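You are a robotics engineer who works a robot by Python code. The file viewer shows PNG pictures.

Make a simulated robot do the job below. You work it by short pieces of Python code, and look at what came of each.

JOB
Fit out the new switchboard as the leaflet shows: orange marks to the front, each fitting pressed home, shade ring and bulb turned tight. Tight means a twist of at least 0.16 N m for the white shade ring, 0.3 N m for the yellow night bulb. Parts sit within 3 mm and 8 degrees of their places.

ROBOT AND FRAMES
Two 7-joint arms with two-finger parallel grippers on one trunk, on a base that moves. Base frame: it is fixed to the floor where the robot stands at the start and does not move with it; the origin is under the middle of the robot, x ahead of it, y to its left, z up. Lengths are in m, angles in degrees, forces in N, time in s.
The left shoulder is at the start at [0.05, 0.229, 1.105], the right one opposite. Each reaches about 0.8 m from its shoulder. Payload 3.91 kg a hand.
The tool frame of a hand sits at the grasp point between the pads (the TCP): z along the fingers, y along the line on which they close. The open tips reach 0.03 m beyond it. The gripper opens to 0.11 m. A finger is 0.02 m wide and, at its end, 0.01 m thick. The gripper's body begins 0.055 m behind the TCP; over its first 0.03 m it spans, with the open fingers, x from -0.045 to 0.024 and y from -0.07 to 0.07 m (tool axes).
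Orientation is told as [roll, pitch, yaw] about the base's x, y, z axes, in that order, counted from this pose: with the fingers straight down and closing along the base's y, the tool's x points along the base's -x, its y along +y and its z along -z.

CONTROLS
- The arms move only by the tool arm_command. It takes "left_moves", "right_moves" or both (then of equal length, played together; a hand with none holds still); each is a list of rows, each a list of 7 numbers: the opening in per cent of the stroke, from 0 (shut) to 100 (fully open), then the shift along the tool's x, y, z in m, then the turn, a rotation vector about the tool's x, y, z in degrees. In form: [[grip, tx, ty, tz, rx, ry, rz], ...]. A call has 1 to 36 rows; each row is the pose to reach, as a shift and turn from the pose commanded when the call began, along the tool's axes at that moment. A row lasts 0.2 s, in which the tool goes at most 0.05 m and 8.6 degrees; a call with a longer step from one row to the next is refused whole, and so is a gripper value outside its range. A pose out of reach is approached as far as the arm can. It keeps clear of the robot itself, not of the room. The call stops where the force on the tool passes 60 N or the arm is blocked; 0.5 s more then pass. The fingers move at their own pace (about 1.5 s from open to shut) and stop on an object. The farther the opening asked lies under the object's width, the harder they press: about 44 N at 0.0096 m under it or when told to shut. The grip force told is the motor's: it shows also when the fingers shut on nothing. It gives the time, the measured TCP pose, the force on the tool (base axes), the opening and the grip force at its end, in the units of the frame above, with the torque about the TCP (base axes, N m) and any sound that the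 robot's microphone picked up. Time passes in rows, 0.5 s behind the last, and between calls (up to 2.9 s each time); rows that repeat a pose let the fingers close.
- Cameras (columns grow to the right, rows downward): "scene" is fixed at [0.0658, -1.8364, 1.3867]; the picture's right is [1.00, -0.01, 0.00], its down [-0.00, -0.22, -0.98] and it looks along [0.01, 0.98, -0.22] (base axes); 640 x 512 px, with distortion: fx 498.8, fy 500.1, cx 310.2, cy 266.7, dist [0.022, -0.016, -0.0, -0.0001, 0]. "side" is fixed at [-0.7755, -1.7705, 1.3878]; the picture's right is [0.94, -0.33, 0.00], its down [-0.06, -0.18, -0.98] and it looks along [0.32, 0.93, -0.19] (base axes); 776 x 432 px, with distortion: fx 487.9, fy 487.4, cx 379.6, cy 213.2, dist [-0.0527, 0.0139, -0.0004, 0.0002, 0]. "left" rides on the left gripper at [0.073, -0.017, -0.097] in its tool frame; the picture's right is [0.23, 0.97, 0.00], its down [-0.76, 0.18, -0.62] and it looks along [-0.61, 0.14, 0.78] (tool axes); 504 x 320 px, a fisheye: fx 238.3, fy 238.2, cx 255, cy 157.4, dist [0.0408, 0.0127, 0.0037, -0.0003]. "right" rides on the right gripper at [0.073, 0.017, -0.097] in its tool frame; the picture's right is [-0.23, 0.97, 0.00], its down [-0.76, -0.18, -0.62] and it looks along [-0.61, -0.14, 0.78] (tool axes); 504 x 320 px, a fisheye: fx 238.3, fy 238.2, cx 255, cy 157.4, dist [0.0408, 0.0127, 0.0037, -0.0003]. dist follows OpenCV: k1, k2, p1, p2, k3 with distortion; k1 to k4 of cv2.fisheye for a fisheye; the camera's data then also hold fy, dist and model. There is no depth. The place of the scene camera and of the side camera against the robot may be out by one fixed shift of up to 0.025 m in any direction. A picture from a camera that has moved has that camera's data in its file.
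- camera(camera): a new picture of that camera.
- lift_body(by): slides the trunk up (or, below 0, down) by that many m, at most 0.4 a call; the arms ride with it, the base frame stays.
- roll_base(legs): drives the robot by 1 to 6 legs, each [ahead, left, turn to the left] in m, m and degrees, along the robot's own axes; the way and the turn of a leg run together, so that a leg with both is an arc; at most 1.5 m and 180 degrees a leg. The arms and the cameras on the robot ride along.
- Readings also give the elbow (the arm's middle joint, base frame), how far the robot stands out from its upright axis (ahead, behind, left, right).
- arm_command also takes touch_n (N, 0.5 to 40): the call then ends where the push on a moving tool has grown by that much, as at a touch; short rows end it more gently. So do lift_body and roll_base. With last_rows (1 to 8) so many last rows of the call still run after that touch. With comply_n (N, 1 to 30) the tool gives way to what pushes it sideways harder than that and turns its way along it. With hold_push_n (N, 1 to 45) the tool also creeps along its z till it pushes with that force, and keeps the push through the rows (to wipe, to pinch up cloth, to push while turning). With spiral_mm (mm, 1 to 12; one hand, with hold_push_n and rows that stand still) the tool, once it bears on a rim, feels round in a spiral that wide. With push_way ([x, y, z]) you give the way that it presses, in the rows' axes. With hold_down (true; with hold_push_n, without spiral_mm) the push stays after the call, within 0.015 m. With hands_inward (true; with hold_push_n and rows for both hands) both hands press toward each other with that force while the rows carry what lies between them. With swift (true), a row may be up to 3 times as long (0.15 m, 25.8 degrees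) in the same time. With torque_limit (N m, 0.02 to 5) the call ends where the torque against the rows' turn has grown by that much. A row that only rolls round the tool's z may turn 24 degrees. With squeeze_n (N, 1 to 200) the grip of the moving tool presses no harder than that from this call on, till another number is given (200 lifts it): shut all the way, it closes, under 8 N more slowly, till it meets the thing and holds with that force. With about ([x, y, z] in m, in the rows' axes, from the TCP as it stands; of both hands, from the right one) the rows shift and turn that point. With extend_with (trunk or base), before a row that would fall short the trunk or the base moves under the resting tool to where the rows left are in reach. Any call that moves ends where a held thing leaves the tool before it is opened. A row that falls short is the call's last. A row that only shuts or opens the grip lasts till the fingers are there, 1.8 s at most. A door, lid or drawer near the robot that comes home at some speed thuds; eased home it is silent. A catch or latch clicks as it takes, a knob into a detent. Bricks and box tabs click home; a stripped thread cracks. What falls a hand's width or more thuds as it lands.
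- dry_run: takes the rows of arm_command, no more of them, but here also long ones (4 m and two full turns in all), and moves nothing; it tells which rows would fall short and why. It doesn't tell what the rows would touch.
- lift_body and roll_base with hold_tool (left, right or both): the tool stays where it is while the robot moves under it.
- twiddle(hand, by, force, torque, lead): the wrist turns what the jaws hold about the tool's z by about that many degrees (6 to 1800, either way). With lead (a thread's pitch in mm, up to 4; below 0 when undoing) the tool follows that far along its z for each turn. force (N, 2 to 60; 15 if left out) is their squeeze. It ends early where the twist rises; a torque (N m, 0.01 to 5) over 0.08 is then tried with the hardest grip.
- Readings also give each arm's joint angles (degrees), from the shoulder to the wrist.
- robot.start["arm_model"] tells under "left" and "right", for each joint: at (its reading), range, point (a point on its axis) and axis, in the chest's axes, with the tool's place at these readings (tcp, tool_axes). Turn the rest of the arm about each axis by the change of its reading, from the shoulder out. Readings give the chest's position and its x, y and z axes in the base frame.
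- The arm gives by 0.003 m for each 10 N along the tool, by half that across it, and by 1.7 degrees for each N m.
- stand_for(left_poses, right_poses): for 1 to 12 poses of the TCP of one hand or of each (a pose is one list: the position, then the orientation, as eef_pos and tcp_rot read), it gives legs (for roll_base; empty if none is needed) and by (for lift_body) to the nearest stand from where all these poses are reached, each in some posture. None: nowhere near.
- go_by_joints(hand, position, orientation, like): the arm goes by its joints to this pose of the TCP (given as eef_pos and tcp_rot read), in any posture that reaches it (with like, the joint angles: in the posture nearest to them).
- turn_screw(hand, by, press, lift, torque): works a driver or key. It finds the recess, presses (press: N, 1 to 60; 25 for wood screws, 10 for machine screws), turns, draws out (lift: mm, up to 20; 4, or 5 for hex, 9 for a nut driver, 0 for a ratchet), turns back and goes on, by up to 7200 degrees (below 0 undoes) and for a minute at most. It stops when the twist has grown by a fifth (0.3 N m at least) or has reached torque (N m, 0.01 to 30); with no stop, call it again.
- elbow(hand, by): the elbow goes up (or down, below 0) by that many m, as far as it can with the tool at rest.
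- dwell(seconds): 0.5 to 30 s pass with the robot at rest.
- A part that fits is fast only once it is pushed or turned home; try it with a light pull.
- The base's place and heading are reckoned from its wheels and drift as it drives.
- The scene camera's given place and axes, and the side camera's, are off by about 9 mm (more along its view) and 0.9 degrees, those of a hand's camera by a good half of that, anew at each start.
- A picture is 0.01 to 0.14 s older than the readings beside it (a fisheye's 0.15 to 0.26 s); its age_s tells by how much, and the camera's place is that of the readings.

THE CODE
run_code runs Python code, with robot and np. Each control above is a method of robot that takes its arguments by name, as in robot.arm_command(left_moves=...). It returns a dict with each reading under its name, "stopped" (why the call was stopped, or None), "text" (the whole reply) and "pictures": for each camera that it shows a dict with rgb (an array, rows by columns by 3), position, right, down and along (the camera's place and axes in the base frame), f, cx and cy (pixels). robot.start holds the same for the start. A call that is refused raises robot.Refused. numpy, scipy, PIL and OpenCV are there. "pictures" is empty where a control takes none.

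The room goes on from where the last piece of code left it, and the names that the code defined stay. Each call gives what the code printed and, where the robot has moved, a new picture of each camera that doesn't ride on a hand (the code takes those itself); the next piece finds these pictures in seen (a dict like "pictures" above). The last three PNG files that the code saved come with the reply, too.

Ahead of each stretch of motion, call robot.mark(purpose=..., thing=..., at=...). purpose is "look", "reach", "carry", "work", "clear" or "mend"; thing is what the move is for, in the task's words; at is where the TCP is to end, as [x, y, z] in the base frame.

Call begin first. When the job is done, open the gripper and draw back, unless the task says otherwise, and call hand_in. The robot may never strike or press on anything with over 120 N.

Request:
begin()

```text
The code runs in /workdir/runs/start0.
t: 0.0
left_eef_pos: [0.3865, 0.1558, 1.0924]
left_tcp_rot: [-0.1, 0.0, 0.1]
left_force: [-0.1, -0.8, -0.9]
left_ft_torque: [0.0, 0.03, -0.01]
left_gripper_width: 0.11
left_grip_force: 0.0
left_joint angles: [109.8, 41.7, -80.2, 108.9, -67.9, 106.2, -108.3]
left_elbow: [0.279, 0.4231, 1.1906]
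right_eef_pos: [0.3295, -0.1238, 1.1776]
right_tcp_rot: [0.1, 0.1, 0.0]
right_force: [0.4, -0.1, -0.3]
right_ft_torque: [-0.02, -0.01, 0.03]
right_gripper_width: 0.1096
right_grip_force: 0.1
right_joint angles: [116.2, 34.1, -69.2, 106.3, -56.0, 115.2, -95.8]
right_elbow: [0.2856, -0.3882, 1.2284]
trunk travel left (down, up): [-0.325, 0.178]
robot x, y, heading: [0.0007, 0.0007, 0.0]
stands out: [0.432, 0.295, 0.483, 0.454]
chest position: [-0.0003, 0.0002, 1.1052]
chest axes: [[1.0, 0.0, 0.0], [0.0, 1.0, 0.0], [0.0, 0.0, 1.0]]
at 0 s; pictures: scene, side
```

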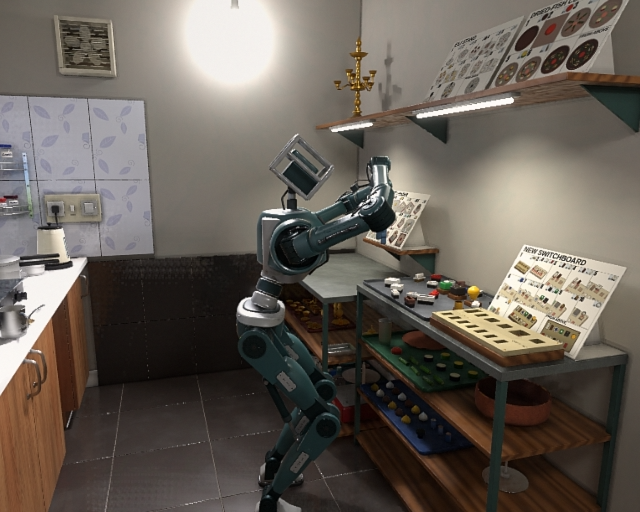

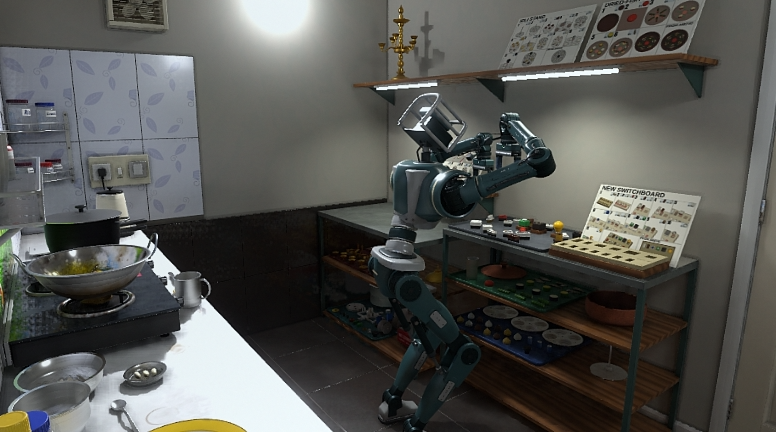

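```python
from PIL import Image
import cv2, json
print(robot.start.keys())
print({k:v for k,v in robot.start.items() if k not in ('pictures','text')})
P={}
for c in ['scene','side','left','right']:
    r=robot.camera(camera=c)
    p=r['pictures'][c]; P[c]=p
    print(c,{k:v for k,v in p.items() if k!='rgb'})
def save(p,name,s=2,box=None):
    im=Image.fromarray(p['rgb'] if isinstance(p,dict) else p)
    if box: im=im.crop(box)
    im=im.resize((int(im.width*s),int(im.height*s)),Image.LANCZOS); im.save(name)
save(P['left'],'l.png',2);save(P['right'],'r.png',2)
save(P['scene'],'s.png',4,(340,220,640,400))
```

```text
dict_keys(['stopped', 'text', 't', 'left_eef_pos', 'left_tcp_rot', 'left_force', 'left_ft_torque', 'left_gripper_width', 'left_grip_force', 'left_joint angles', 'left_elbow', 'right_eef_pos', 'right_tcp_rot', 'right_force', 'right_ft_torque', 'right_gripper_width', 'right_grip_force', 'right_joint angles', 'right_elbow', 'trunk travel left (down, up)', 'robot x, y, heading', 'stands out', 'chest position', 'chest axes', 'pictures', 'arm_model'])
{'stopped': None, 't': 0.0, 'left_eef_pos': [0.3865, 0.1558, 1.0924], 'left_tcp_rot': [-0.1, 0.0, 0.1], 'left_force': [-0.1, -0.8, -0.9], 'left_ft_torque': [0.0, 0.03, -0.01], 'left_gripper_width': 0.11, 'left_grip_force': 0.0, 'left_joint angles': [109.8, 41.7, -80.2, 108.9, -67.9, 106.2, -108.3], 'left_elbow': [0.279, 0.4231, 1.1906], 'right_eef_pos': [0.3295, -0.1238, 1.1776], 'right_tcp_rot': [0.1, 0.1, 0.0], 'right_force': [0.4, -0.1, -0.3], 'right_ft_torque': [-0.02, -0.01, 0.03], 'right_gripper_width': 0.1096, 'right_grip_force': 0.1, 'right_joint angles': [116.2, 34.1, -69.2, 106.3, -56.0, 115.2, -95.8], 'right_elbow': [0.2856, -0.3882, 1.2284], 'trunk travel left (down, up)': [-0.325, 0.178], 'robot x, y, heading':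 [0.0007, 0.0007, 0.0], 'stands out': [0.432, 0.295, 0.483, 0.454], 'chest position': [-0.0003, 0.0002, 1.1052], 'chest axes': [[1.0, 0.0, 0.0], [0.0, 1.0, 0.0], [0.0, 0.0, 1.0]], 'arm_model': {'left': {'at': [109.77, 41.74, -80.22, 108.86, -67.89, 106.2, -108.31], 'range': [[-66.0, 170.0], [-23.0, 147.0], [-147.0, 147.0], [2.0, 144.0], [-164.0, 164.0], [-115.0, 115.0], [-172.0, 172.0]], 'point': [[0.05, 0.1646, 0.0], [0.05, 0.229, 0.0], [0.1153, 0.2909, 0.0235], [0.2789, 0.4207, 0.0859], [0.3249, 0.341, 0.12], [0.3866, 0.1552, 0.177], [0.3867, 0.1551, 0.122]], 'axis': [[0.0, -1.0, 0.0], [-0.3383, 0.0, 0.941], [-0.7022, -0.6657, -0.2525], [0.4398, -0.1268, -0.8891], [-0.3027, 0.9111, -0.2797], [0.9489, 0.3156, 0.001], [-0.0012, 0.0004, 1.0]], 'slides': [False, False, False, False, False, False, False], 'tcp': [0.3868, 0.1551, -0.013], 'tool_axes': [[-1.0, -0.0014, -0.0012], [-0.0014, 1.0, -0.0004], [0.0012, -0.0004, -1.0]]}, 'right': {'at': [116.2, 34.08, -69.16, 106.33, -56.03, 115.16, -95.78], 'range': [[-66.0, 170.0], [-23.0, 147.0], [-147.0, 147.0], [2.0, 144.0], [-164.0, 164.0], [-115.0, 115.0], [-172.0, 172.0]], 'point': [[0.05, -0.1646, 0.0], [0.05, -0.229, 0.0], [0.1191, -0.2811, 0.034], [0.2866, -0.3872, 0.1244], [0.3114, -0.3072, 0.1753], [0.33, -0.1235, 0.2621], [0.33, -0.1235, 0.2071]], 'axis': [[0.0, -1.0, 0.0], [0.4414, 0.0, -0.8973], [0.7432, -0.5603, 0.3656], [-0.5914, -0.2946, 0.7506], [0.0912, 0.9004, 0.4253], [-0.9949, 0.1008, 0.0], [0.0, 0.0001, -1.0]], 'slides': [False, False, False, False, False, False, False], 'tcp': [0.33, -0.1235, 0.0721], 'tool_axes': [[-1.0, 0.0001, 0.0], [0.0001, 1.0, 0.0001], [0.0, 0.0001, -1.0]]}}}
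scene {'position': array([ 0.0658, -1.8364,  1.3867]), 'right': array([ 1.    , -0.0092,  0.    ]), 'down': array([-0.002 , -0.2152, -0.9766]), 'along': array([ 0.009 ,  0.9765, -0.2152]), 'f': 498.8, 'cx': 310.2, 'cy': 266.7, 'fy': 500.1, 'dist': array([ 0.022 , -0.016 , -0.    , -0.0001,  0.    ]), 'model': 'radial', 'age_s': 0.049}
side {'position': array([-0.7755, -1.7705,  1.3878]), 'right': array([ 0.9449, -0.3274,  0.    ]), 'down': array([-0.0611, -0.1762, -0.9825]), 'along': array([ 0.3216,  0.9283, -0.1865]), 'f': 487.9, 'cx': 379.6, 'cy': 213.2, 'fy': 487.4, 'dist': array([-0.0527,  0.0139, -0.0004,  0.0002,  0.    ]), 'model': 'radial', 'age_s': 0.048}
left {'position': array([0.3133, 0.1373, 1.1899]), 'right': array([-2.287e-01,  9.735e-01, -2.000e-04]), 'down': array([0.7611, 0.1789, 0.6234]), 'along': array([ 0.6069,  0.1425, -0.7819]), 'f': 238.3, 'cx': 255.0, 'cy': 157.4, 'fy': 238.2, 'dist': array([ 0.0408,  0.0127,  0.0037, -0.0003]), 'model': 'fisheye', 'age_s': 0.183}
right {'position': array([ 0.2581, -0.1054,  1.2742]), 'right': array([2.286e-01, 9.735e-01, 9.000e-04]), 'down': array([ 0.7609, -0.1792,  0.6237]), 'along': array([ 0.6073, -0.1418, -0.7817]), 'f': 238.3, 'cx': 255.0, 'cy': 157.4, 'fy': 238.2, 'dist': array([ 0.0408,  0.0127,  0.0037, -0.0003]), 'model': 'fisheye', 'age_s': 0.239}
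at 0 s; pictures: l.png, r.png, s.png
```

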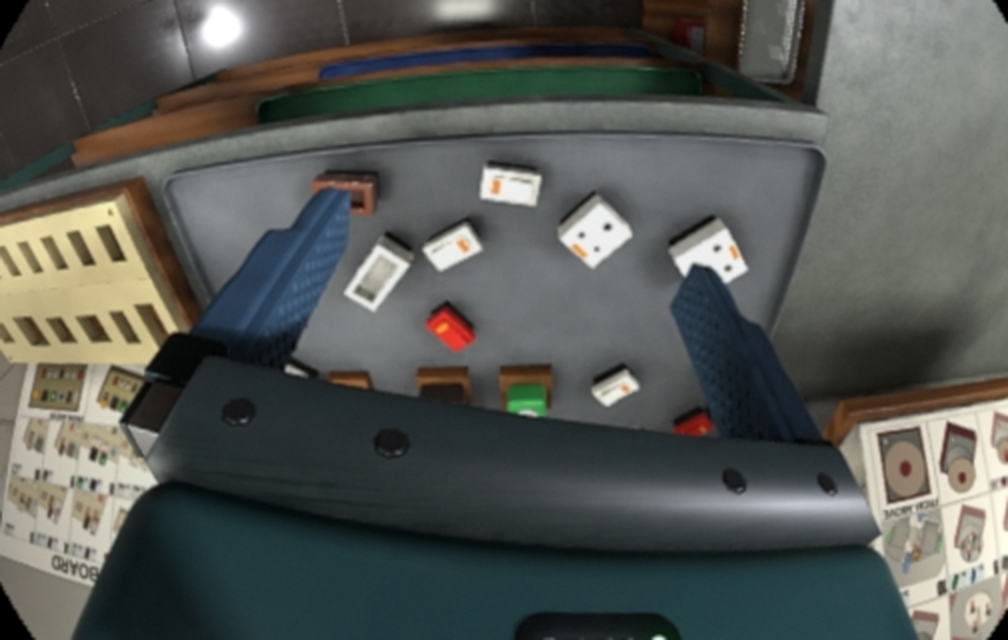

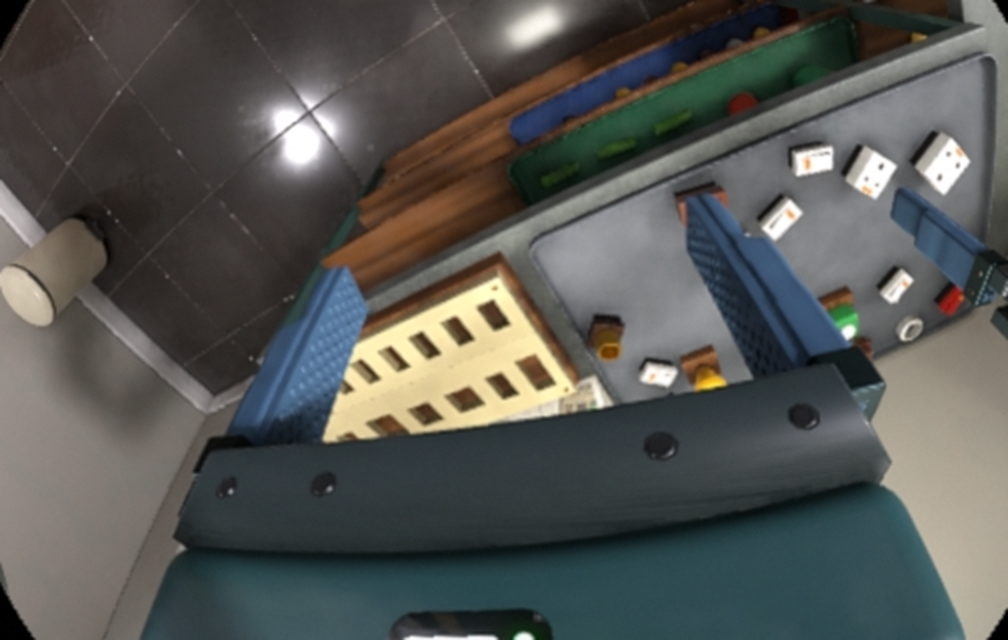

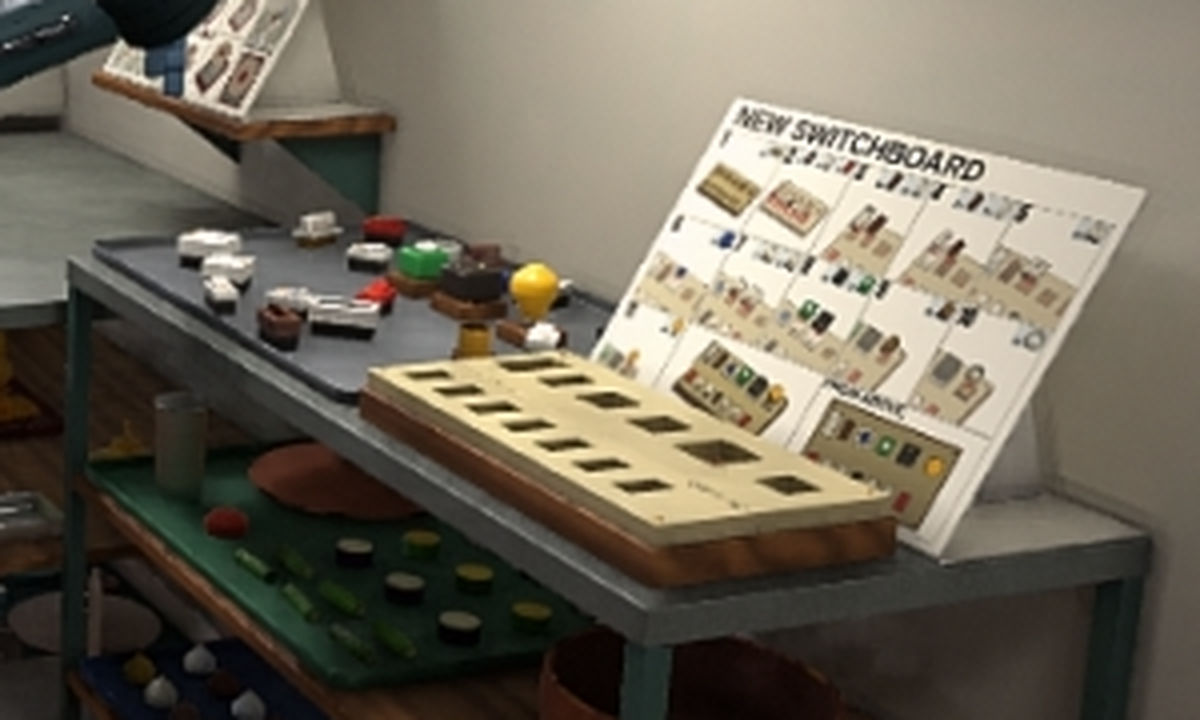

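```python
from scipy.spatial.transform import Rotation as Rot
def KD(p):
    return np.array([[p['f'],0,p['cx']],[0,p.get('fy',p['f']),p['cy']],[0,0,1.]]), np.array(p['dist'],float)
def Rc(p):
    R=np.array([p['right'],p['down'],p['along']],float)
    u,s,vt=np.linalg.svd(R); return u@vt
def rays(p,uv):
    K,D=KD(p); uv=np.array(uv,float).reshape(-1,1,2)
    n=(cv2.fisheye.undistortPoints(uv,K,D) if p['model']=='fisheye' else cv2.undistortPoints(uv,K,D)).reshape(-1,2)
    d=np.c_[n,np.ones(len(n))]@Rc(p)
    return d/np.linalg.norm(d,axis=1,keepdims=True)
def proj(p,X):
    X=np.array(X,float).reshape(-1,3); c=(X-p['position'])@Rc(p).T
    K,D=KD(p)
    if p['model']=='fisheye':
        r=np.hypot(c[:,0],c[:,1])+1e-12; th=np.arctan2(r,c[:,2])
        td=th*(1+D[0]*th**2+D[1]*th**4+D[2]*th**6+D[3]*th**8)
        return np.c_[K[0,0]*td*c[:,0]/r+K[0,2],K[1,1]*td*c[:,1]/r+K[1,2]]
    return cv2.projectPoints(c.reshape(-1,1,3),np.zeros(3),np.zeros(3),K,D)[0].reshape(-1,2)
def onz(p,uv,z):
    d=rays(p,uv); o=np.array(p['position']); return o+d*((z-o[2])/d[:,2])[:,None]
def tri(obs):
    A=np.zeros((3,3));b=np.zeros(3);L=[]
    for p,uv in obs:
        d=rays(p,[uv])[0];M=np.eye(3)-np.outer(d,d);A+=M;b+=M@p['position'];L.append((M,p['position']))
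    X=np.linalg.solve(A,b); return X,[float(np.linalg.norm(M@(X-o))) for M,o in L]
np.set_printoptions(precision=4,suppress=True,linewidth=160)
save(P['side'],'s2.png',5,(480,170,720,310))
# board corners
print('board near-left',tri([(P['scene'],(340+370/4,220+370/4)),(P['left'],(122/2,186/2)),(P['right'],(496/2,276/2))]))
print('board far-left',tri([(P['scene'],(340+560/4,220+350/4)),(P['right'],(575/2,390/2))]))
print('green',tri([(P['scene'],(340+425/4,220+245/4)),(P['left'],(527/2,412/2)),(P['right'],(848/2,330/2))]))
print('socket',tri([(P['scene'],(340+210/4,220+235/4)),(P['left'],(712/2,252/2)),(P['right'],(943/2,165/2))]))
print('switch',tri([(P['left'],(511/2,188/2)),(P['right'],(812/2,160/2))]))
```

```text
board near-left (array([ 0.5127, -0.1778,  0.8593]), [0.006329572728338304, 0.0066345830643310495, 0.012215136515287021])
board far-left (array([ 0.6962, -0.1263,  0.8673]), [0.010514142697898477, 0.010514142697898486])
green (array([0.6784, 0.2397, 0.8729]), [0.012704810290190757, 0.0018840691202345904, 0.011726459687296754])
socket (array([0.4694, 0.3513, 0.8526]), [0.012256772024340452, 0.002360866448718607, 0.014134854153923281])
switch (array([0.4638, 0.1726, 0.838 ]), [0.0025622976263757822, 0.0025622976263756612])
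at 0 s; pictures: s2.png
```

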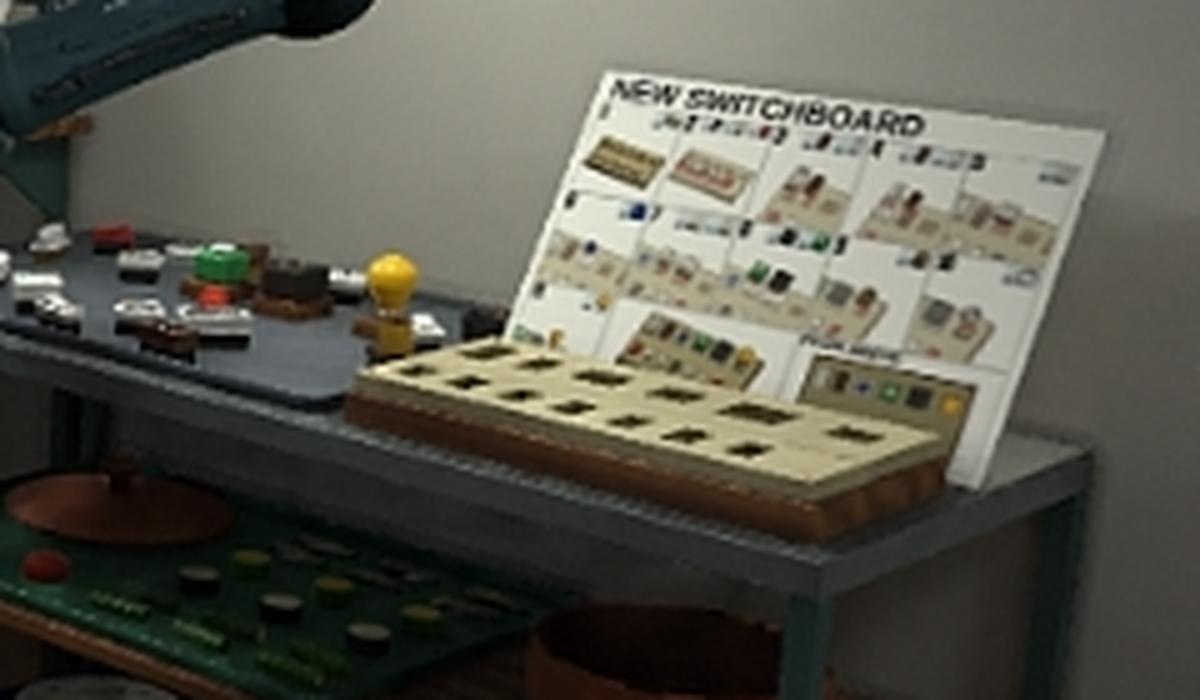

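```python
from PIL import ImageDraw
def ortho(p,z,xr,yr,res=0.001,grid=0.05,name=None,interp=cv2.INTER_CUBIC):
    # top-down: up = +x, right = -y
    xs=np.arange(xr[1],xr[0],-res); ys=np.arange(yr[1],yr[0],-res)
    X,Y=np.meshgrid(xs,ys,indexing='ij')
    W=np.c_[X.ravel(),Y.ravel(),np.full(X.size,z)]
    uv=proj(p,W).astype(np.float32)
    m=cv2.remap(p['rgb'],uv[:,0].reshape(X.shape),uv[:,1].reshape(X.shape),interp)
    im=Image.fromarray(m); d=ImageDraw.Draw(im)
    if grid:
        for x in np.arange(np.ceil(xr[0]/grid)*grid,xr[1],grid):
            v=(xr[1]-x)/res; d.line([(0,v),(8,v)],fill=(0,255,255)); d.text((10,v-5),f'{x:.3f}',fill=(0,255,255))
            for y in np.arange(np.ceil(yr[0]/grid)*grid,yr[1],grid):
                u=(yr[1]-y)/res; d.line([(u-2,v),(u+2,v)],fill=(0,255,255)); d.line([(u,v-2),(u,v+2)],fill=(0,255,255))
        for y in np.arange(np.ceil(yr[0]/grid)*grid,yr[1],grid):
            u=(yr[1]-y)/res; d.text((u-12,2),f'{y:.3f}',fill=(0,255,255))
    if name: im.save(name)
    return im
ortho(P['left'],0.84,(0.3,0.95),(-0.7,0.6),0.001,name='a.png')
ortho(P['right'],0.85,(0.3,0.95),(-0.7,0.6),0.001,name='b.png')
ortho(P['scene'],0.86,(0.3,0.95),(-0.7,0.6),0.001,name='c.png')
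for nm,a,b in [('leaf TL',(340+738/4,220+98/4),(480+605/5,170+72/5)),('leaf TR',(340+1146/4,220+188/4),(480+1106/5,170+131/5)),('leaf BR',(340+938/4,220+558/4),(480+978/5,170+490/5)),('bench near R',(340+648/4,220+610/4),(480+825/5,170+562/5)),('bench far R',(340+1150/4,220+535/4),(480+1092/5,170+448/5)),('board nR',(340+655/4,220+530/4),(480+808/5,170+485/5)),('board nL',(340+370/4,220+370/4),(480+358/5,170+372/5)),('board fR',(340+890/4,220+494/4),(480+942/5,170+436/5))]:
    print(nm,tri([(P['scene'],a),(P['side'],b)]))
```

```text
leaf TL (array([ 0.8393, -0.0949,  1.0989]), [0.01693100431517255, 0.016931004315172884])
leaf TR (array([ 0.9511, -0.4889,  1.1014]), [0.01391591309608816, 0.013915913096088113])
leaf BR (array([ 0.8163, -0.5256,  0.8452]), [0.013617297327166223, 0.01361729732716647])
bench near R (array([ 0.5862, -0.5986,  0.8398]), [0.013672163905495562, 0.01367216390549564])
bench far R (array([ 0.9899, -0.484 ,  0.8469]), [0.015480099233322235, 0.015480099233322005])
board nR (array([ 0.6004, -0.5651,  0.8828]), [0.014008108929102406, 0.014008108929102384])
board nL (array([ 0.4943, -0.2183,  0.887 ]), [0.01572370450274817, 0.015723704502748032])
board fR (array([ 0.7831, -0.5164,  0.8882]), [0.012889692917219295, 0.012889692917219382])
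at 0 s; pictures: a.png, b.png, c.png
```

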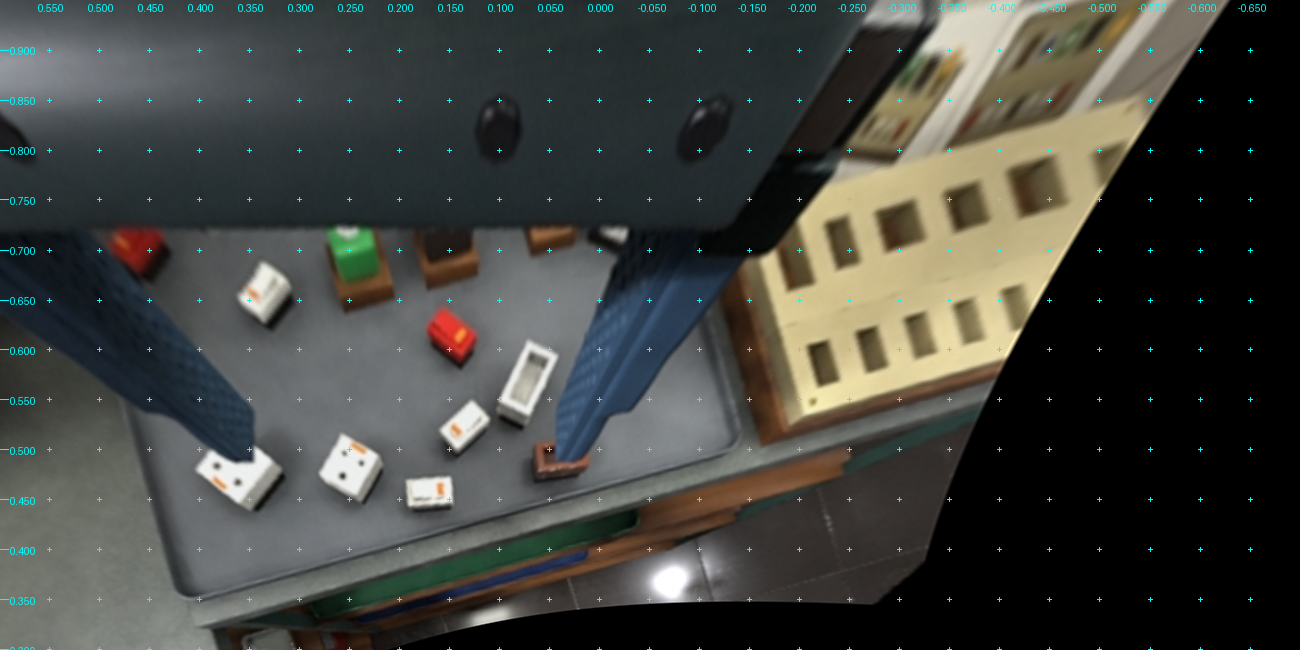

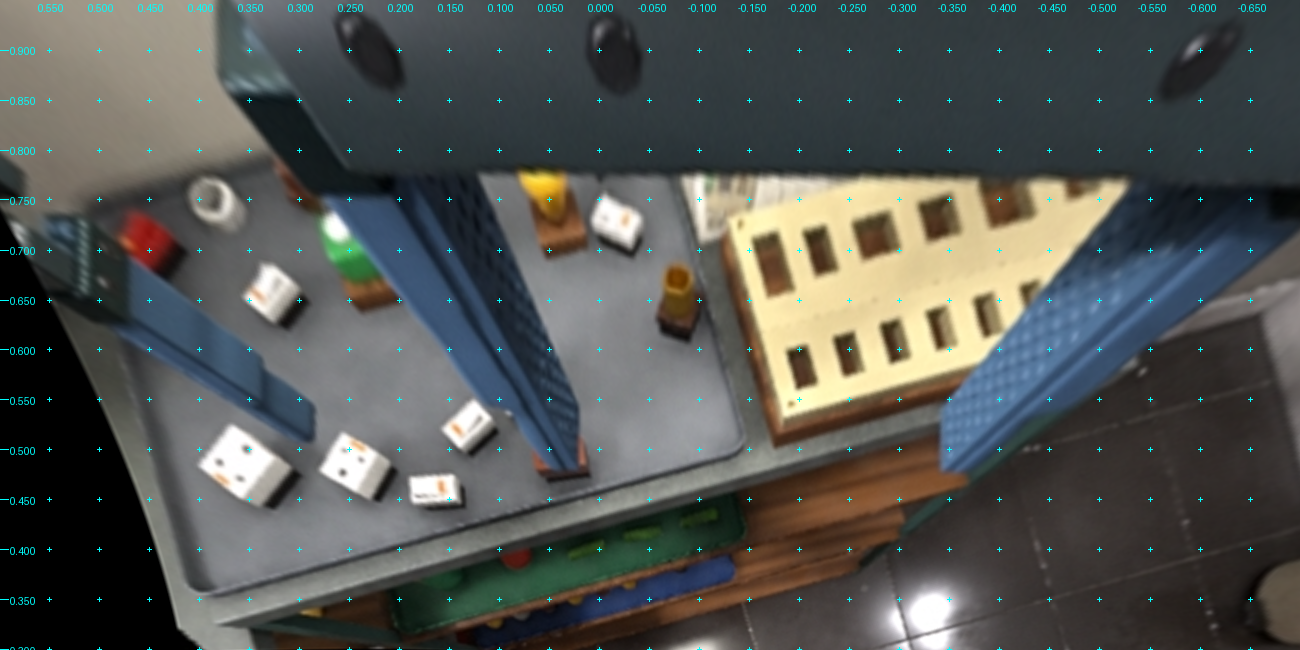

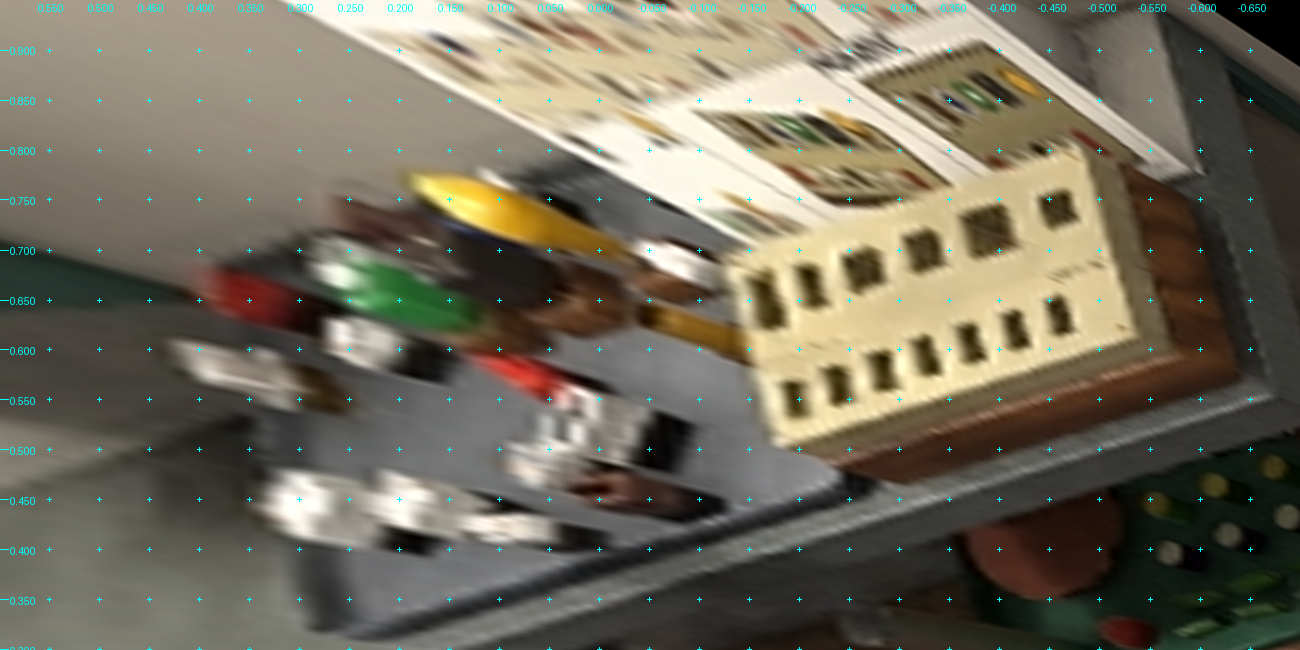

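```python
def bright(p,g=0.55):
    return (255*(p['rgb']/255.)**g).astype(np.uint8)
save(bright(P['scene']),'a.png',4,(210,290,450,512))
save(bright(P['side']),'b.png',4,(330,230,560,432))
for x in [0,0.1,0.2,0.3]:
    print(x,proj(P['scene'],[[x,-0.2,0.05],[x,0.2,0.05],[x,-0.12,0.45]]).round(0).tolist(),proj(P['side'],[[x,-0.2,0.05],[x,0.2,0.05],[x,-0.12,0.45]]).round(0).tolist())
help(robot)
```

```text
0 [[289.0, 521.0], [292.0, 458.0], [288.0, 412.0]] [[433.0, 456.0], [398.0, 404.0], [427.0, 358.0]]
0.1 [[315.0, 521.0], [314.0, 458.0], [315.0, 412.0]] [[455.0, 451.0], [417.0, 400.0], [450.0, 354.0]]
0.2 [[342.0, 520.0], [336.0, 458.0], [342.0, 412.0]] [[477.0, 446.0], [436.0, 397.0], [471.0, 350.0]]
0.3 [[368.0, 520.0], [358.0, 458.0], [368.0, 412.0]] [[497.0, 441.0], [454.0, 393.0], [492.0, 346.0]]
Help on Robot in module __main__ object:

class Robot(builtins.object)
 |  Methods defined here:
 |
 |  __getattr__(self, name)
 |
 |  __init__(self)
 |      Initialize self.  See help(type(self)) for accurate signature.
 |
 |  ----------------------------------------------------------------------
 |  Data descriptors defined here:
 |
 |  __dict__
 |      dictionary for instance variables
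 |
 |  __weakref__
 |      list of weak references to the object
 |
 |  ----------------------------------------------------------------------
 |  Data and other attributes defined here:
 |
 |  Refused = <class '__main__.Refused'>
at 0 s; pictures: a.png, b.png
```

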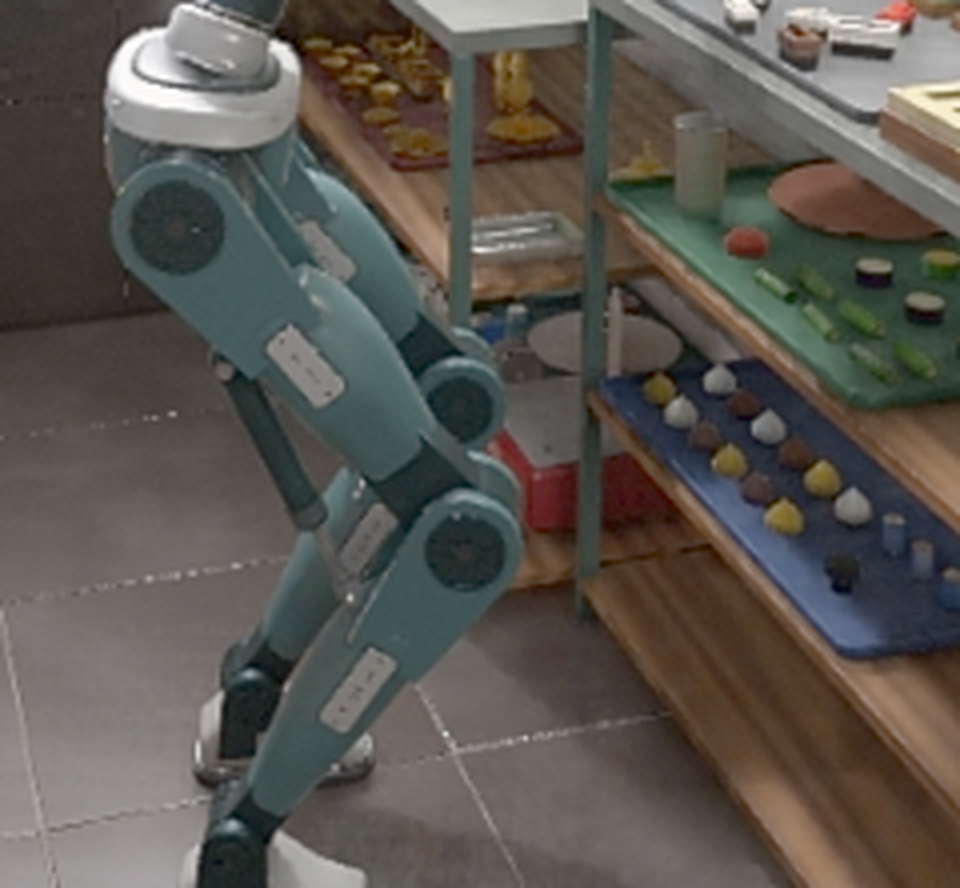

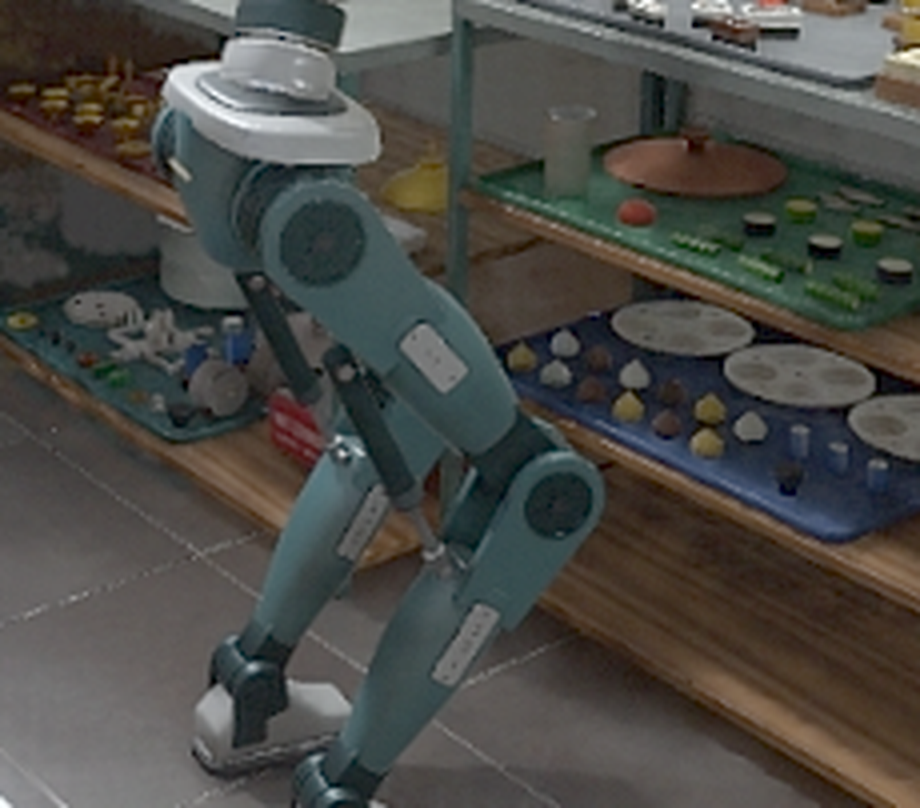

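```python
from scipy.optimize import least_squares
AM=robot.start['arm_model']
R0=np.diag([-1.,1,-1])
def rpy2R(r): return Rot.from_euler('xyz',r,degrees=True).as_matrix()@R0
def R2rpy(R): return Rot.from_matrix(R@R0.T).as_euler('xyz',degrees=True)
def fk(h,q,full=False):
    m=AM[h]; R=np.eye(3); t=np.zeros(3); pts=[];axs=[]
    for i in range(7):
        a=np.array(m['axis'][i]);a=a/np.linalg.norm(a);p=np.array(m['point'][i])
        pts.append(R@p+t);axs.append(R@a)
        Ri=Rot.from_rotvec(a*np.radians(q[i]-m['at'][i])).as_matrix()
        t=t+R@(p-Ri@p); R=R@Ri
    P_=R@np.array(m['tcp'])+t; RT=R@np.array(m['tool_axes']).T
    return (P_,RT,np.array(pts),np.array(axs)) if full else (P_,RT)
def ik(h,p,R,q0=None,marg=3,it=60):
    m=AM[h]; rg=np.array(m['range']); q=np.array(m['at'] if q0 is None else q0,float)
    for k in range(it):
        P_,RT,pts,axs=fk(h,q,True)
        e=np.r_[p-P_,0.3*Rot.from_matrix(R@RT.T).as_rotvec()]
        if np.linalg.norm(e)<2e-4: break
        J=np.r_[np.cross(axs,P_-pts).T,0.3*axs.T]
        free=np.ones(7)
        for _ in range(3):
            Jf=J*free; dq=np.degrees(Jf.T@np.linalg.solve(Jf@Jf.T+1e-4*np.eye(6),e))
            bad=((q<=rg[:,0]+marg+1e-6)&(dq<0))|((q>=rg[:,1]-marg-1e-6)&(dq>0))
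            if not bad.any(): break
            free[bad]=0
        dq*=min(1,15/max(abs(dq).max(),1e-9)); q=np.clip(q+dq,rg[:,0]+marg,rg[:,1]-marg)
    return q,np.linalg.norm(e)
for zc in [1.12,1.2]:
  print('chest',zc)
  for x in [0.65,0.6,0.55,0.5,0.45,0.4,0.35,0.3]:
    s=''
    for y in np.arange(0.7,-0.41,-0.05):
        q,e=ik('left',np.array([x,y,0.87-zc]),rpy2R([0,0,0]))
        s+=' %4s'%('%d'%q[6] if e<1e-3 else '.')
    print(x,s)
print('    ',''.join(' %4d'%round(y*100) for y in np.arange(0.7,-0.41,-0.05)))
```

```text
chest 1.12
0.65     .    .    .    .    .    .    .    .    . -168 -164 -162    .    .    .    .    .    .    .    .    .    .    .
0.6     .    .    .    .    .    .    . -165 -158 -152 -147 -143 -140 -139 -141    .    .    .    .    .    .    .    .
0.55     .    .    .    .    .    . -164 -156 -149 -143 -137 -132 -129 -126 -125 -126 -132    .    .    .    .    .    .
0.5     .    .    .    .    . -167 -158 -150 -142 -135 -129 -123 -119 -116 -114 -114 -115    .    .    .    .    .    .
0.45     .    .    .    .    . -162 -153 -145 -136 -129 -122 -115 -110 -107 -104 -103 -104 -107    .    .    .    .    .
0.4     .    .    .    .    . -159 -150 -141 -131 -123 -115 -108 -102  -97  -95  -93  -94  -96    .    .    .    .    .
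0.35     .    .    .    . -168 -158 -148 -138 -127 -117 -108 -100  -93  -88  -85  -84  -84  -86    .    .    .    .    .
0.3     .    .    .    . -168 -158 -147 -136 -124 -112 -101  -91  -84  -78  -75  -74  -74  -76    .    .    .    .    .
chest 1.2
0.65     .    .    .    .    .    .    .    .    .    .    .    .    .    .    .    .    .    .    .    .    .    .    .
0.6     .    .    .    .    .    .    . -169 -161 -155 -150 -146 -144 -144 -153    .    .    .    .    .    .    .    .
0.55     .    .    .    .    .    . -166 -158 -151 -144 -139 -134 -131 -129 -128 -130    .    .    .    .    .    .    .
0.5     .    .    .    .    . -168 -159 -151 -143 -136 -130 -125 -120 -117 -116 -116 -119    .    .    .    .    .    .
0.45     .    .    .    .    . -163 -154 -145 -137 -129 -122 -116 -111 -108 -106 -105 -106 -109    .    .    .    .    .
0.4     .    .    .    .    . -159 -149 -140 -131 -123 -115 -108 -103  -98  -96  -95  -95  -98    .    .    .    .    .
0.35     .    .    .    . -167 -157 -146 -136 -126 -117 -108 -100  -94  -89  -86  -85  -85  -87    .    .    .    .    .
0.3     .    .    .    . -167 -156 -145 -133 -122 -111 -101  -92  -85  -79  -76  -75  -75  -77    .    .    .    .    .
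        70   65   60   55   50   45   40   35   30   25   20   15   10    5    0   -5  -10  -15  -20  -25  -30  -35  -40
at 0 s; pictures: none, as the robot has not moved
```

```python
BY=15.3
cb,sb=np.cos(np.radians(BY)),np.sin(np.radians(BY))
RB=np.array([[cb,-sb,0],[sb,cb,0],[0,0,1]])
def W(b): return np.array(b,float)@RB.T      # bench (u,v,z) -> base
def B(w): return np.array(w,float)@RB
def show(r,keys=None):
    print('t',r['t'],'stopped',r['stopped'])
    for h in ['left','right']:
        if h+'_eef_pos' in r:
            print(h,'uvz',B(r[h+'_eef_pos']),'rot',r[h+'_tcp_rot'],'F',r[h+'_force'],'T',r[h+'_ft_torque'],'w',r[h+'_gripper_width'],'g',r[h+'_grip_force'],'q',r[h+'_joint angles'])
    print('base',r['robot x, y, heading'],'uvz chest',B(r['chest position']))
tgt=W([0.18,-0.34,0])
robot.mark(purpose='reach',thing='new switchboard',at=(tgt+W([0.3295,-0.1238,1.2476])).tolist())
r=robot.lift_body(by=0.07); show(r)
a=Rot.from_euler('z',-BY/2,degrees=True).apply(tgt)/0.997
print(a)
r=robot.roll_base(legs=[[float(a[0]),float(a[1]),BY]]); print(r['text']); show(r)
for c in ['left','right']:
    P[c]=robot.camera(camera=c)['pictures'][c]
save(P['left']['rgb'][::-1,::-1],'l.png',2);save(P['right']['rgb'][::-1,::-1],'r.png',2)
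```

```text
t 1.4 stopped None
left uvz [0.4154 0.0487 1.1609] rot [-0.1, 0.1, 0.1] F [0.0, 0.4, 0.0] T [0.0, -0.02, 0.0] w 0.11 g 0.1 q [109.9, 41.8, -80.3, 108.8, -67.8, 106.2, -108.4]
right uvz [ 0.2855 -0.2057  1.247 ] rot [0.1, 0.1, 0.0] F [0.6, 0.1, 0.1] T [0.03, 0.04, -0.03] w 0.1096 g 0.1 q [116.2, 34.1, -69.3, 106.3, -56.0, 115.1, -95.9]
base [0.0007, 0.0007, 0.0] uvz chest [0.0003 0.0013 1.1738]
[ 0.2243 -0.314   0.    ]
t: 8.5
left_eef_pos: [0.5403, 0.0192, 1.1626]
left_tcp_rot: [-0.1, 0.0, 11.9]
left_force: [-0.1, -1.2, -0.6]
left_ft_torque: [0.04, -0.04, 0.05]
left_gripper_width: 0.11
left_grip_force: 0.1
left_joint angles: [109.9, 41.7, -80.3, 108.8, -67.8, 106.3, -108.4]
left_elbow: [0.3786, 0.2554, 1.2639]
right_eef_pos: [0.5421, -0.2653, 1.2473]
right_tcp_rot: [0.0, 0.0, 11.9]
right_force: [0.0, -0.4, 0.1]
right_ft_torque: [-0.04, -0.03, -0.01]
right_gripper_width: 0.1096
right_grip_force: 0.0
right_joint angles: [116.3, 34.1, -69.2, 106.2, -56.0, 115.2, -95.9]
right_elbow: [0.5526, -0.5298, 1.2975]
trunk travel left (down, up): [-0.394, 0.109]
robot x, y, heading: [0.1899, -0.2121, 11.8]
stands out: [0.432, 0.295, 0.483, 0.454]
chest position: [0.1937, -0.2122, 1.1739]
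chest axes: [[0.9784, 0.2068, 0.0], [-0.2068, 0.9784, 0.0], [0.0, 0.0, 1.0]]
stops so far: 1
stopped in leg 1: the robot was blocked (the scanner: something stands in the base's way); the commanded pose is now the measured one
t 8.5 stopped stopped in leg 1: the robot was blocked (the scanner: something stands in the base's way); the commanded pose is now the measured one
left uvz [ 0.5262 -0.1241  1.1626] rot [-0.1, 0.0, 11.9] F [-0.1, -1.2, -0.6] T [0.04, -0.04, 0.05] w 0.11 g 0.1 q [109.9, 41.7, -80.3, 108.8, -67.8, 106.3, -108.4]
right uvz [ 0.4529 -0.3989  1.2473] rot [0.0, 0.0, 11.9] F [0.0, -0.4, 0.1] T [-0.04, -0.03, -0.01] w 0.1096 g 0.0 q [116.3, 34.1, -69.2, 106.2, -56.0, 115.2, -95.9]
base [0.1899, -0.2121, 11.8] uvz chest [ 0.1308 -0.2558  1.1739]
at 8 s; pictures: scene, side, l.png, r.png
```

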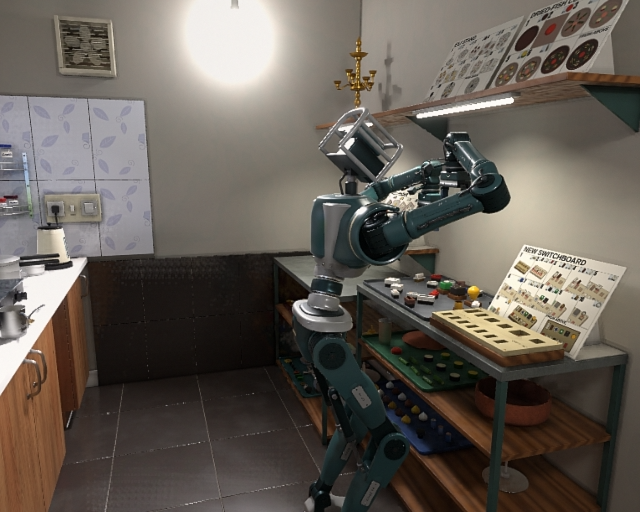

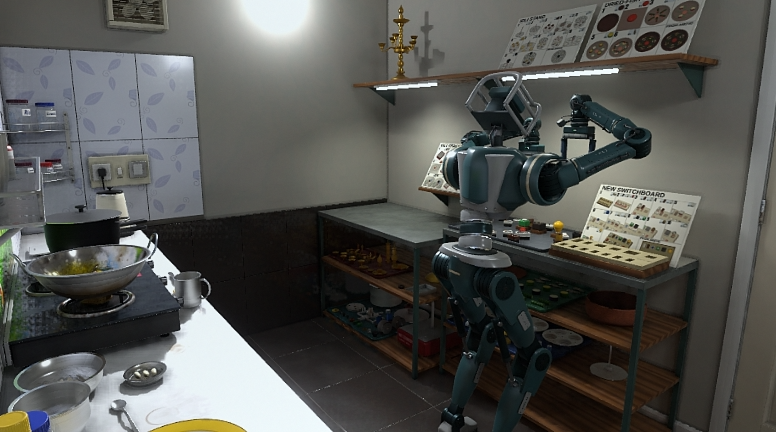

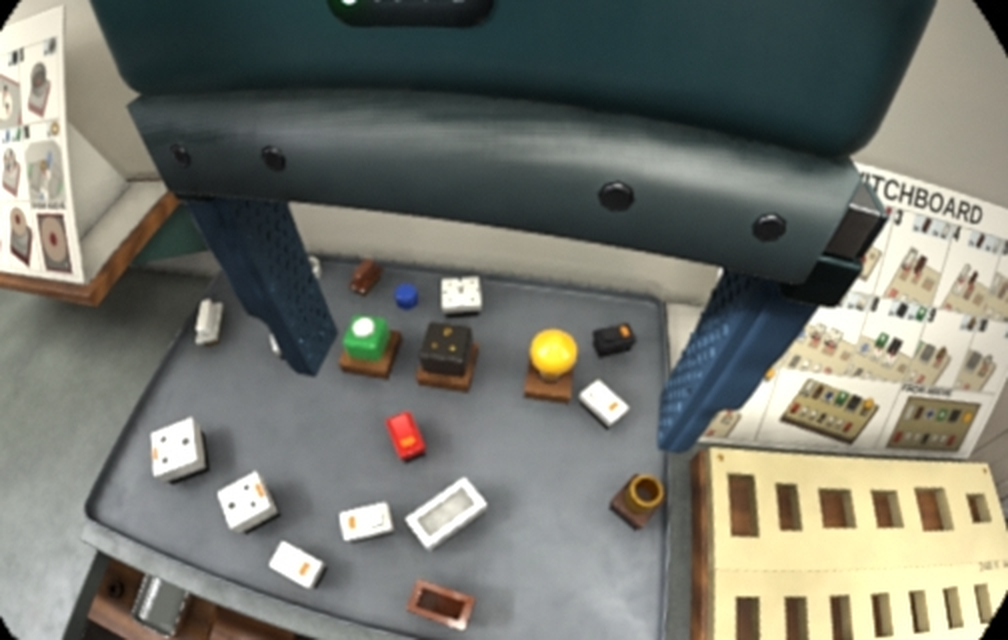

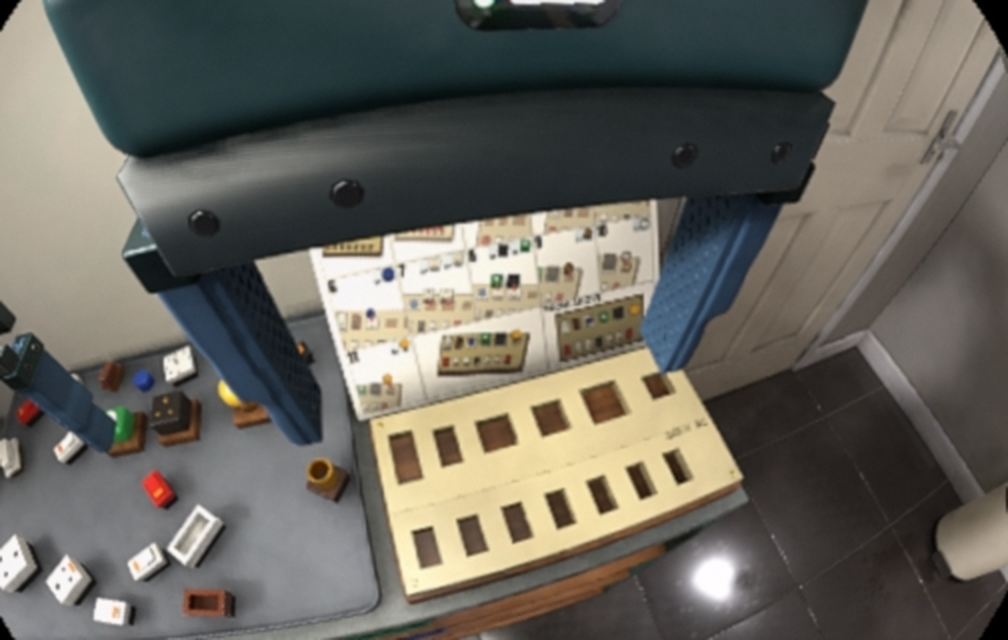

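```python
from scipy.spatial.transform import Slerp
from scipy.interpolate import PchipInterpolator
S={'r':r}; PICS=[]
def snap(h,tag=''):
    rr=robot.camera(camera=h); p=rr['pictures'][h]; p['tag']=tag; p['cam']=h
    p['base']=S['r']['robot x, y, heading']; p['tcp']=pose(h) if h in('left','right') else None
    p['w']=S['r'].get(h+'_gripper_width')
    PICS.append(p); P[h]=p; return p
def pose(h):
    r=S['r']; return np.array(r[h+'_eef_pos']),rpy2R(r[h+'_tcp_rot'])
for c in ['left','right']:
    P[c].update(tag='stand1',cam=c,base=r['robot x, y, heading'],tcp=pose(c)); PICS.append(P[c])
P0={c:robot.start['pictures'][c] for c in robot.start['pictures']}
GRIP={'left':100,'right':100}
def Rb(yaw=0,pitch=0,roll=0): return rpy2R([roll,pitch,BY+yaw])
def path_rows(h,wps,g=None,vmax=0.045,wmax=8.0,n=None,start=None,gspan=(0,0.7)):
    """wps: list of (pos base, R). smooth path through them -> rows"""
    p0,R0_=start or pose(h)
    Ps=np.array([p0]+[np.array(w[0],float) for w in wps]); Rs=[R0_]+[w[1] for w in wps]
    rv=[np.zeros(3)]
    for i in range(1,len(Rs)):
        v=Rot.from_matrix(R0_.T@Rs[i]).as_rotvec(); a=np.linalg.norm(v)
        if a>1e-6:
            v2=v*(a-2*np.pi)/a
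            if np.linalg.norm(v2-rv[-1])<np.linalg.norm(v-rv[-1]): v=v2
        rv.append(v)
    rv=np.degrees(rv)
    seg=[max(np.linalg.norm(Ps[i+1]-Ps[i])/vmax,np.linalg.norm(rv[i+1]-rv[i])/wmax,0.05) for i in range(len(wps))]
    T=np.r_[0,np.cumsum(seg)]; Y=np.c_[B(Ps),rv]
    f=PchipInterpolator(T,Y) if len(wps)>1 else (lambda t: Y[0]+np.outer(t/T[-1],Y[1]-Y[0]))
    tt=np.linspace(0,T[-1],400); yy=f(tt)
    ds=np.maximum(np.linalg.norm(np.diff(yy[:,:3],axis=0),axis=1)/vmax,np.linalg.norm(np.diff(yy[:,3:],axis=0),axis=1)/wmax)+1e-9
    s=np.r_[0,np.cumsum(ds)]; L=s[-1]
    N=n or int(np.ceil(L+1.2))
    w=np.ones(N)
    if N>=3: w[0]=0.55; w[-1]=0.35
    if N>=6: w[-2]=0.8
    k=np.cumsum(w)/w.sum()*L
    yy=f(np.interp(k,s,tt)); rows=[]
    g0=GRIP[h]; g=g0 if g is None else g
    for i,y in enumerate(yy):
        fr=np.clip(((i+1)/N-gspan[0])/(gspan[1]-gspan[0]),0,1)
        rows.append([float(g0+(g-g0)*fr)]+(R0_.T@(W(y[:3])-p0)).tolist()+y[3:].tolist())
    return rows
def cmd(h,rows,**k):
    r=robot.arm_command(**{h+'_moves':rows},**k); S['r']=r; GRIP[h]=rows[-1][0]; return r
def go(h,wps,g=None,dry=True,kw={},**k):
    rows=path_rows(h,wps,g,**k)
    if dry:
        d=robot.dry_run(**{h+'_moves':rows}); t=d['text']
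        if 'short' in t and not 'no row' in t.lower() and not 'none' in t.lower(): print('DRY:',t); 
    r=cmd(h,rows,**kw); brief(h,wps[-1]); return r
def brief(h,tg=None):
    r=S['r']; p,R=pose(h); e=R2rpy(R)-[0,0,BY]
    print(f"t={r['t']} {h} uvz",B(p),'rpy_b',e.round(1),'F',B(r[h+'_force']).round(1),'T',r[h+'_ft_torque'],'w',r[h+'_gripper_width'],'g',r[h+'_grip_force'],'q',r[h+'_joint angles'],'STOP:' if r['stopped'] else '',r['stopped'] or '', ('err mm',(B(p-tg[0])*1000).round(1)) if tg is not None else '')
    for l in r['text'].split('\n'):
        if 'sound' in l.lower() or 'heard' in l.lower() or 'click' in l.lower(): print('   ',l)
CAMT={'left':np.array([0.073,-0.017,-0.097]),'right':np.array([0.073,0.017,-0.097])}
def tool_ray(h,px):
    p=P[h]; return p['tcp'][1].T@rays(p,[px])[0]
def look_pose(h,target,R,dist,px=(255,110)):
    d=R@tool_ray(h,px); return np.array(target)-dist*d-R@CAMT[h],R
LN=np.array([-0.878,0,0.479]); LC=np.array([0.744,-0.49,0.948]); LU=np.array([0.479,0,0.878])
def leafclear(ps):
    p,R=ps; pts=[[0,s*0.065,0.03] for s in(-1,1)]+[[-0.045,s*0.07,-0.055] for s in(-1,1)]+[[-0.06,0,-0.12]]
    return ((B(p+np.array(pts)@R.T)-LC)@LN).round(3)
for v in [-0.365,-0.49,-0.615]:
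    ps=look_pose('right',W(LC+LU*0.035+[0,v+0.49,0]),Rb(5,-33),0.21)
    print(B(ps[0]),leafclear(ps))
    rows=path_rows('right',[ps]); print(len(rows),robot.dry_run(right_moves=rows)['text'])
```

```text
[ 0.6946 -0.3662  1.043 ] [0.058 0.068 0.111 0.121 0.166]
9 every row is in reach
[ 0.6946 -0.4912  1.043 ] [0.058 0.068 0.111 0.121 0.166]
9 every row is in reach
[ 0.6946 -0.6162  1.043 ] [0.058 0.068 0.111 0.121 0.166]
10 every row is in reach
at 8 s; pictures: scene, side
```

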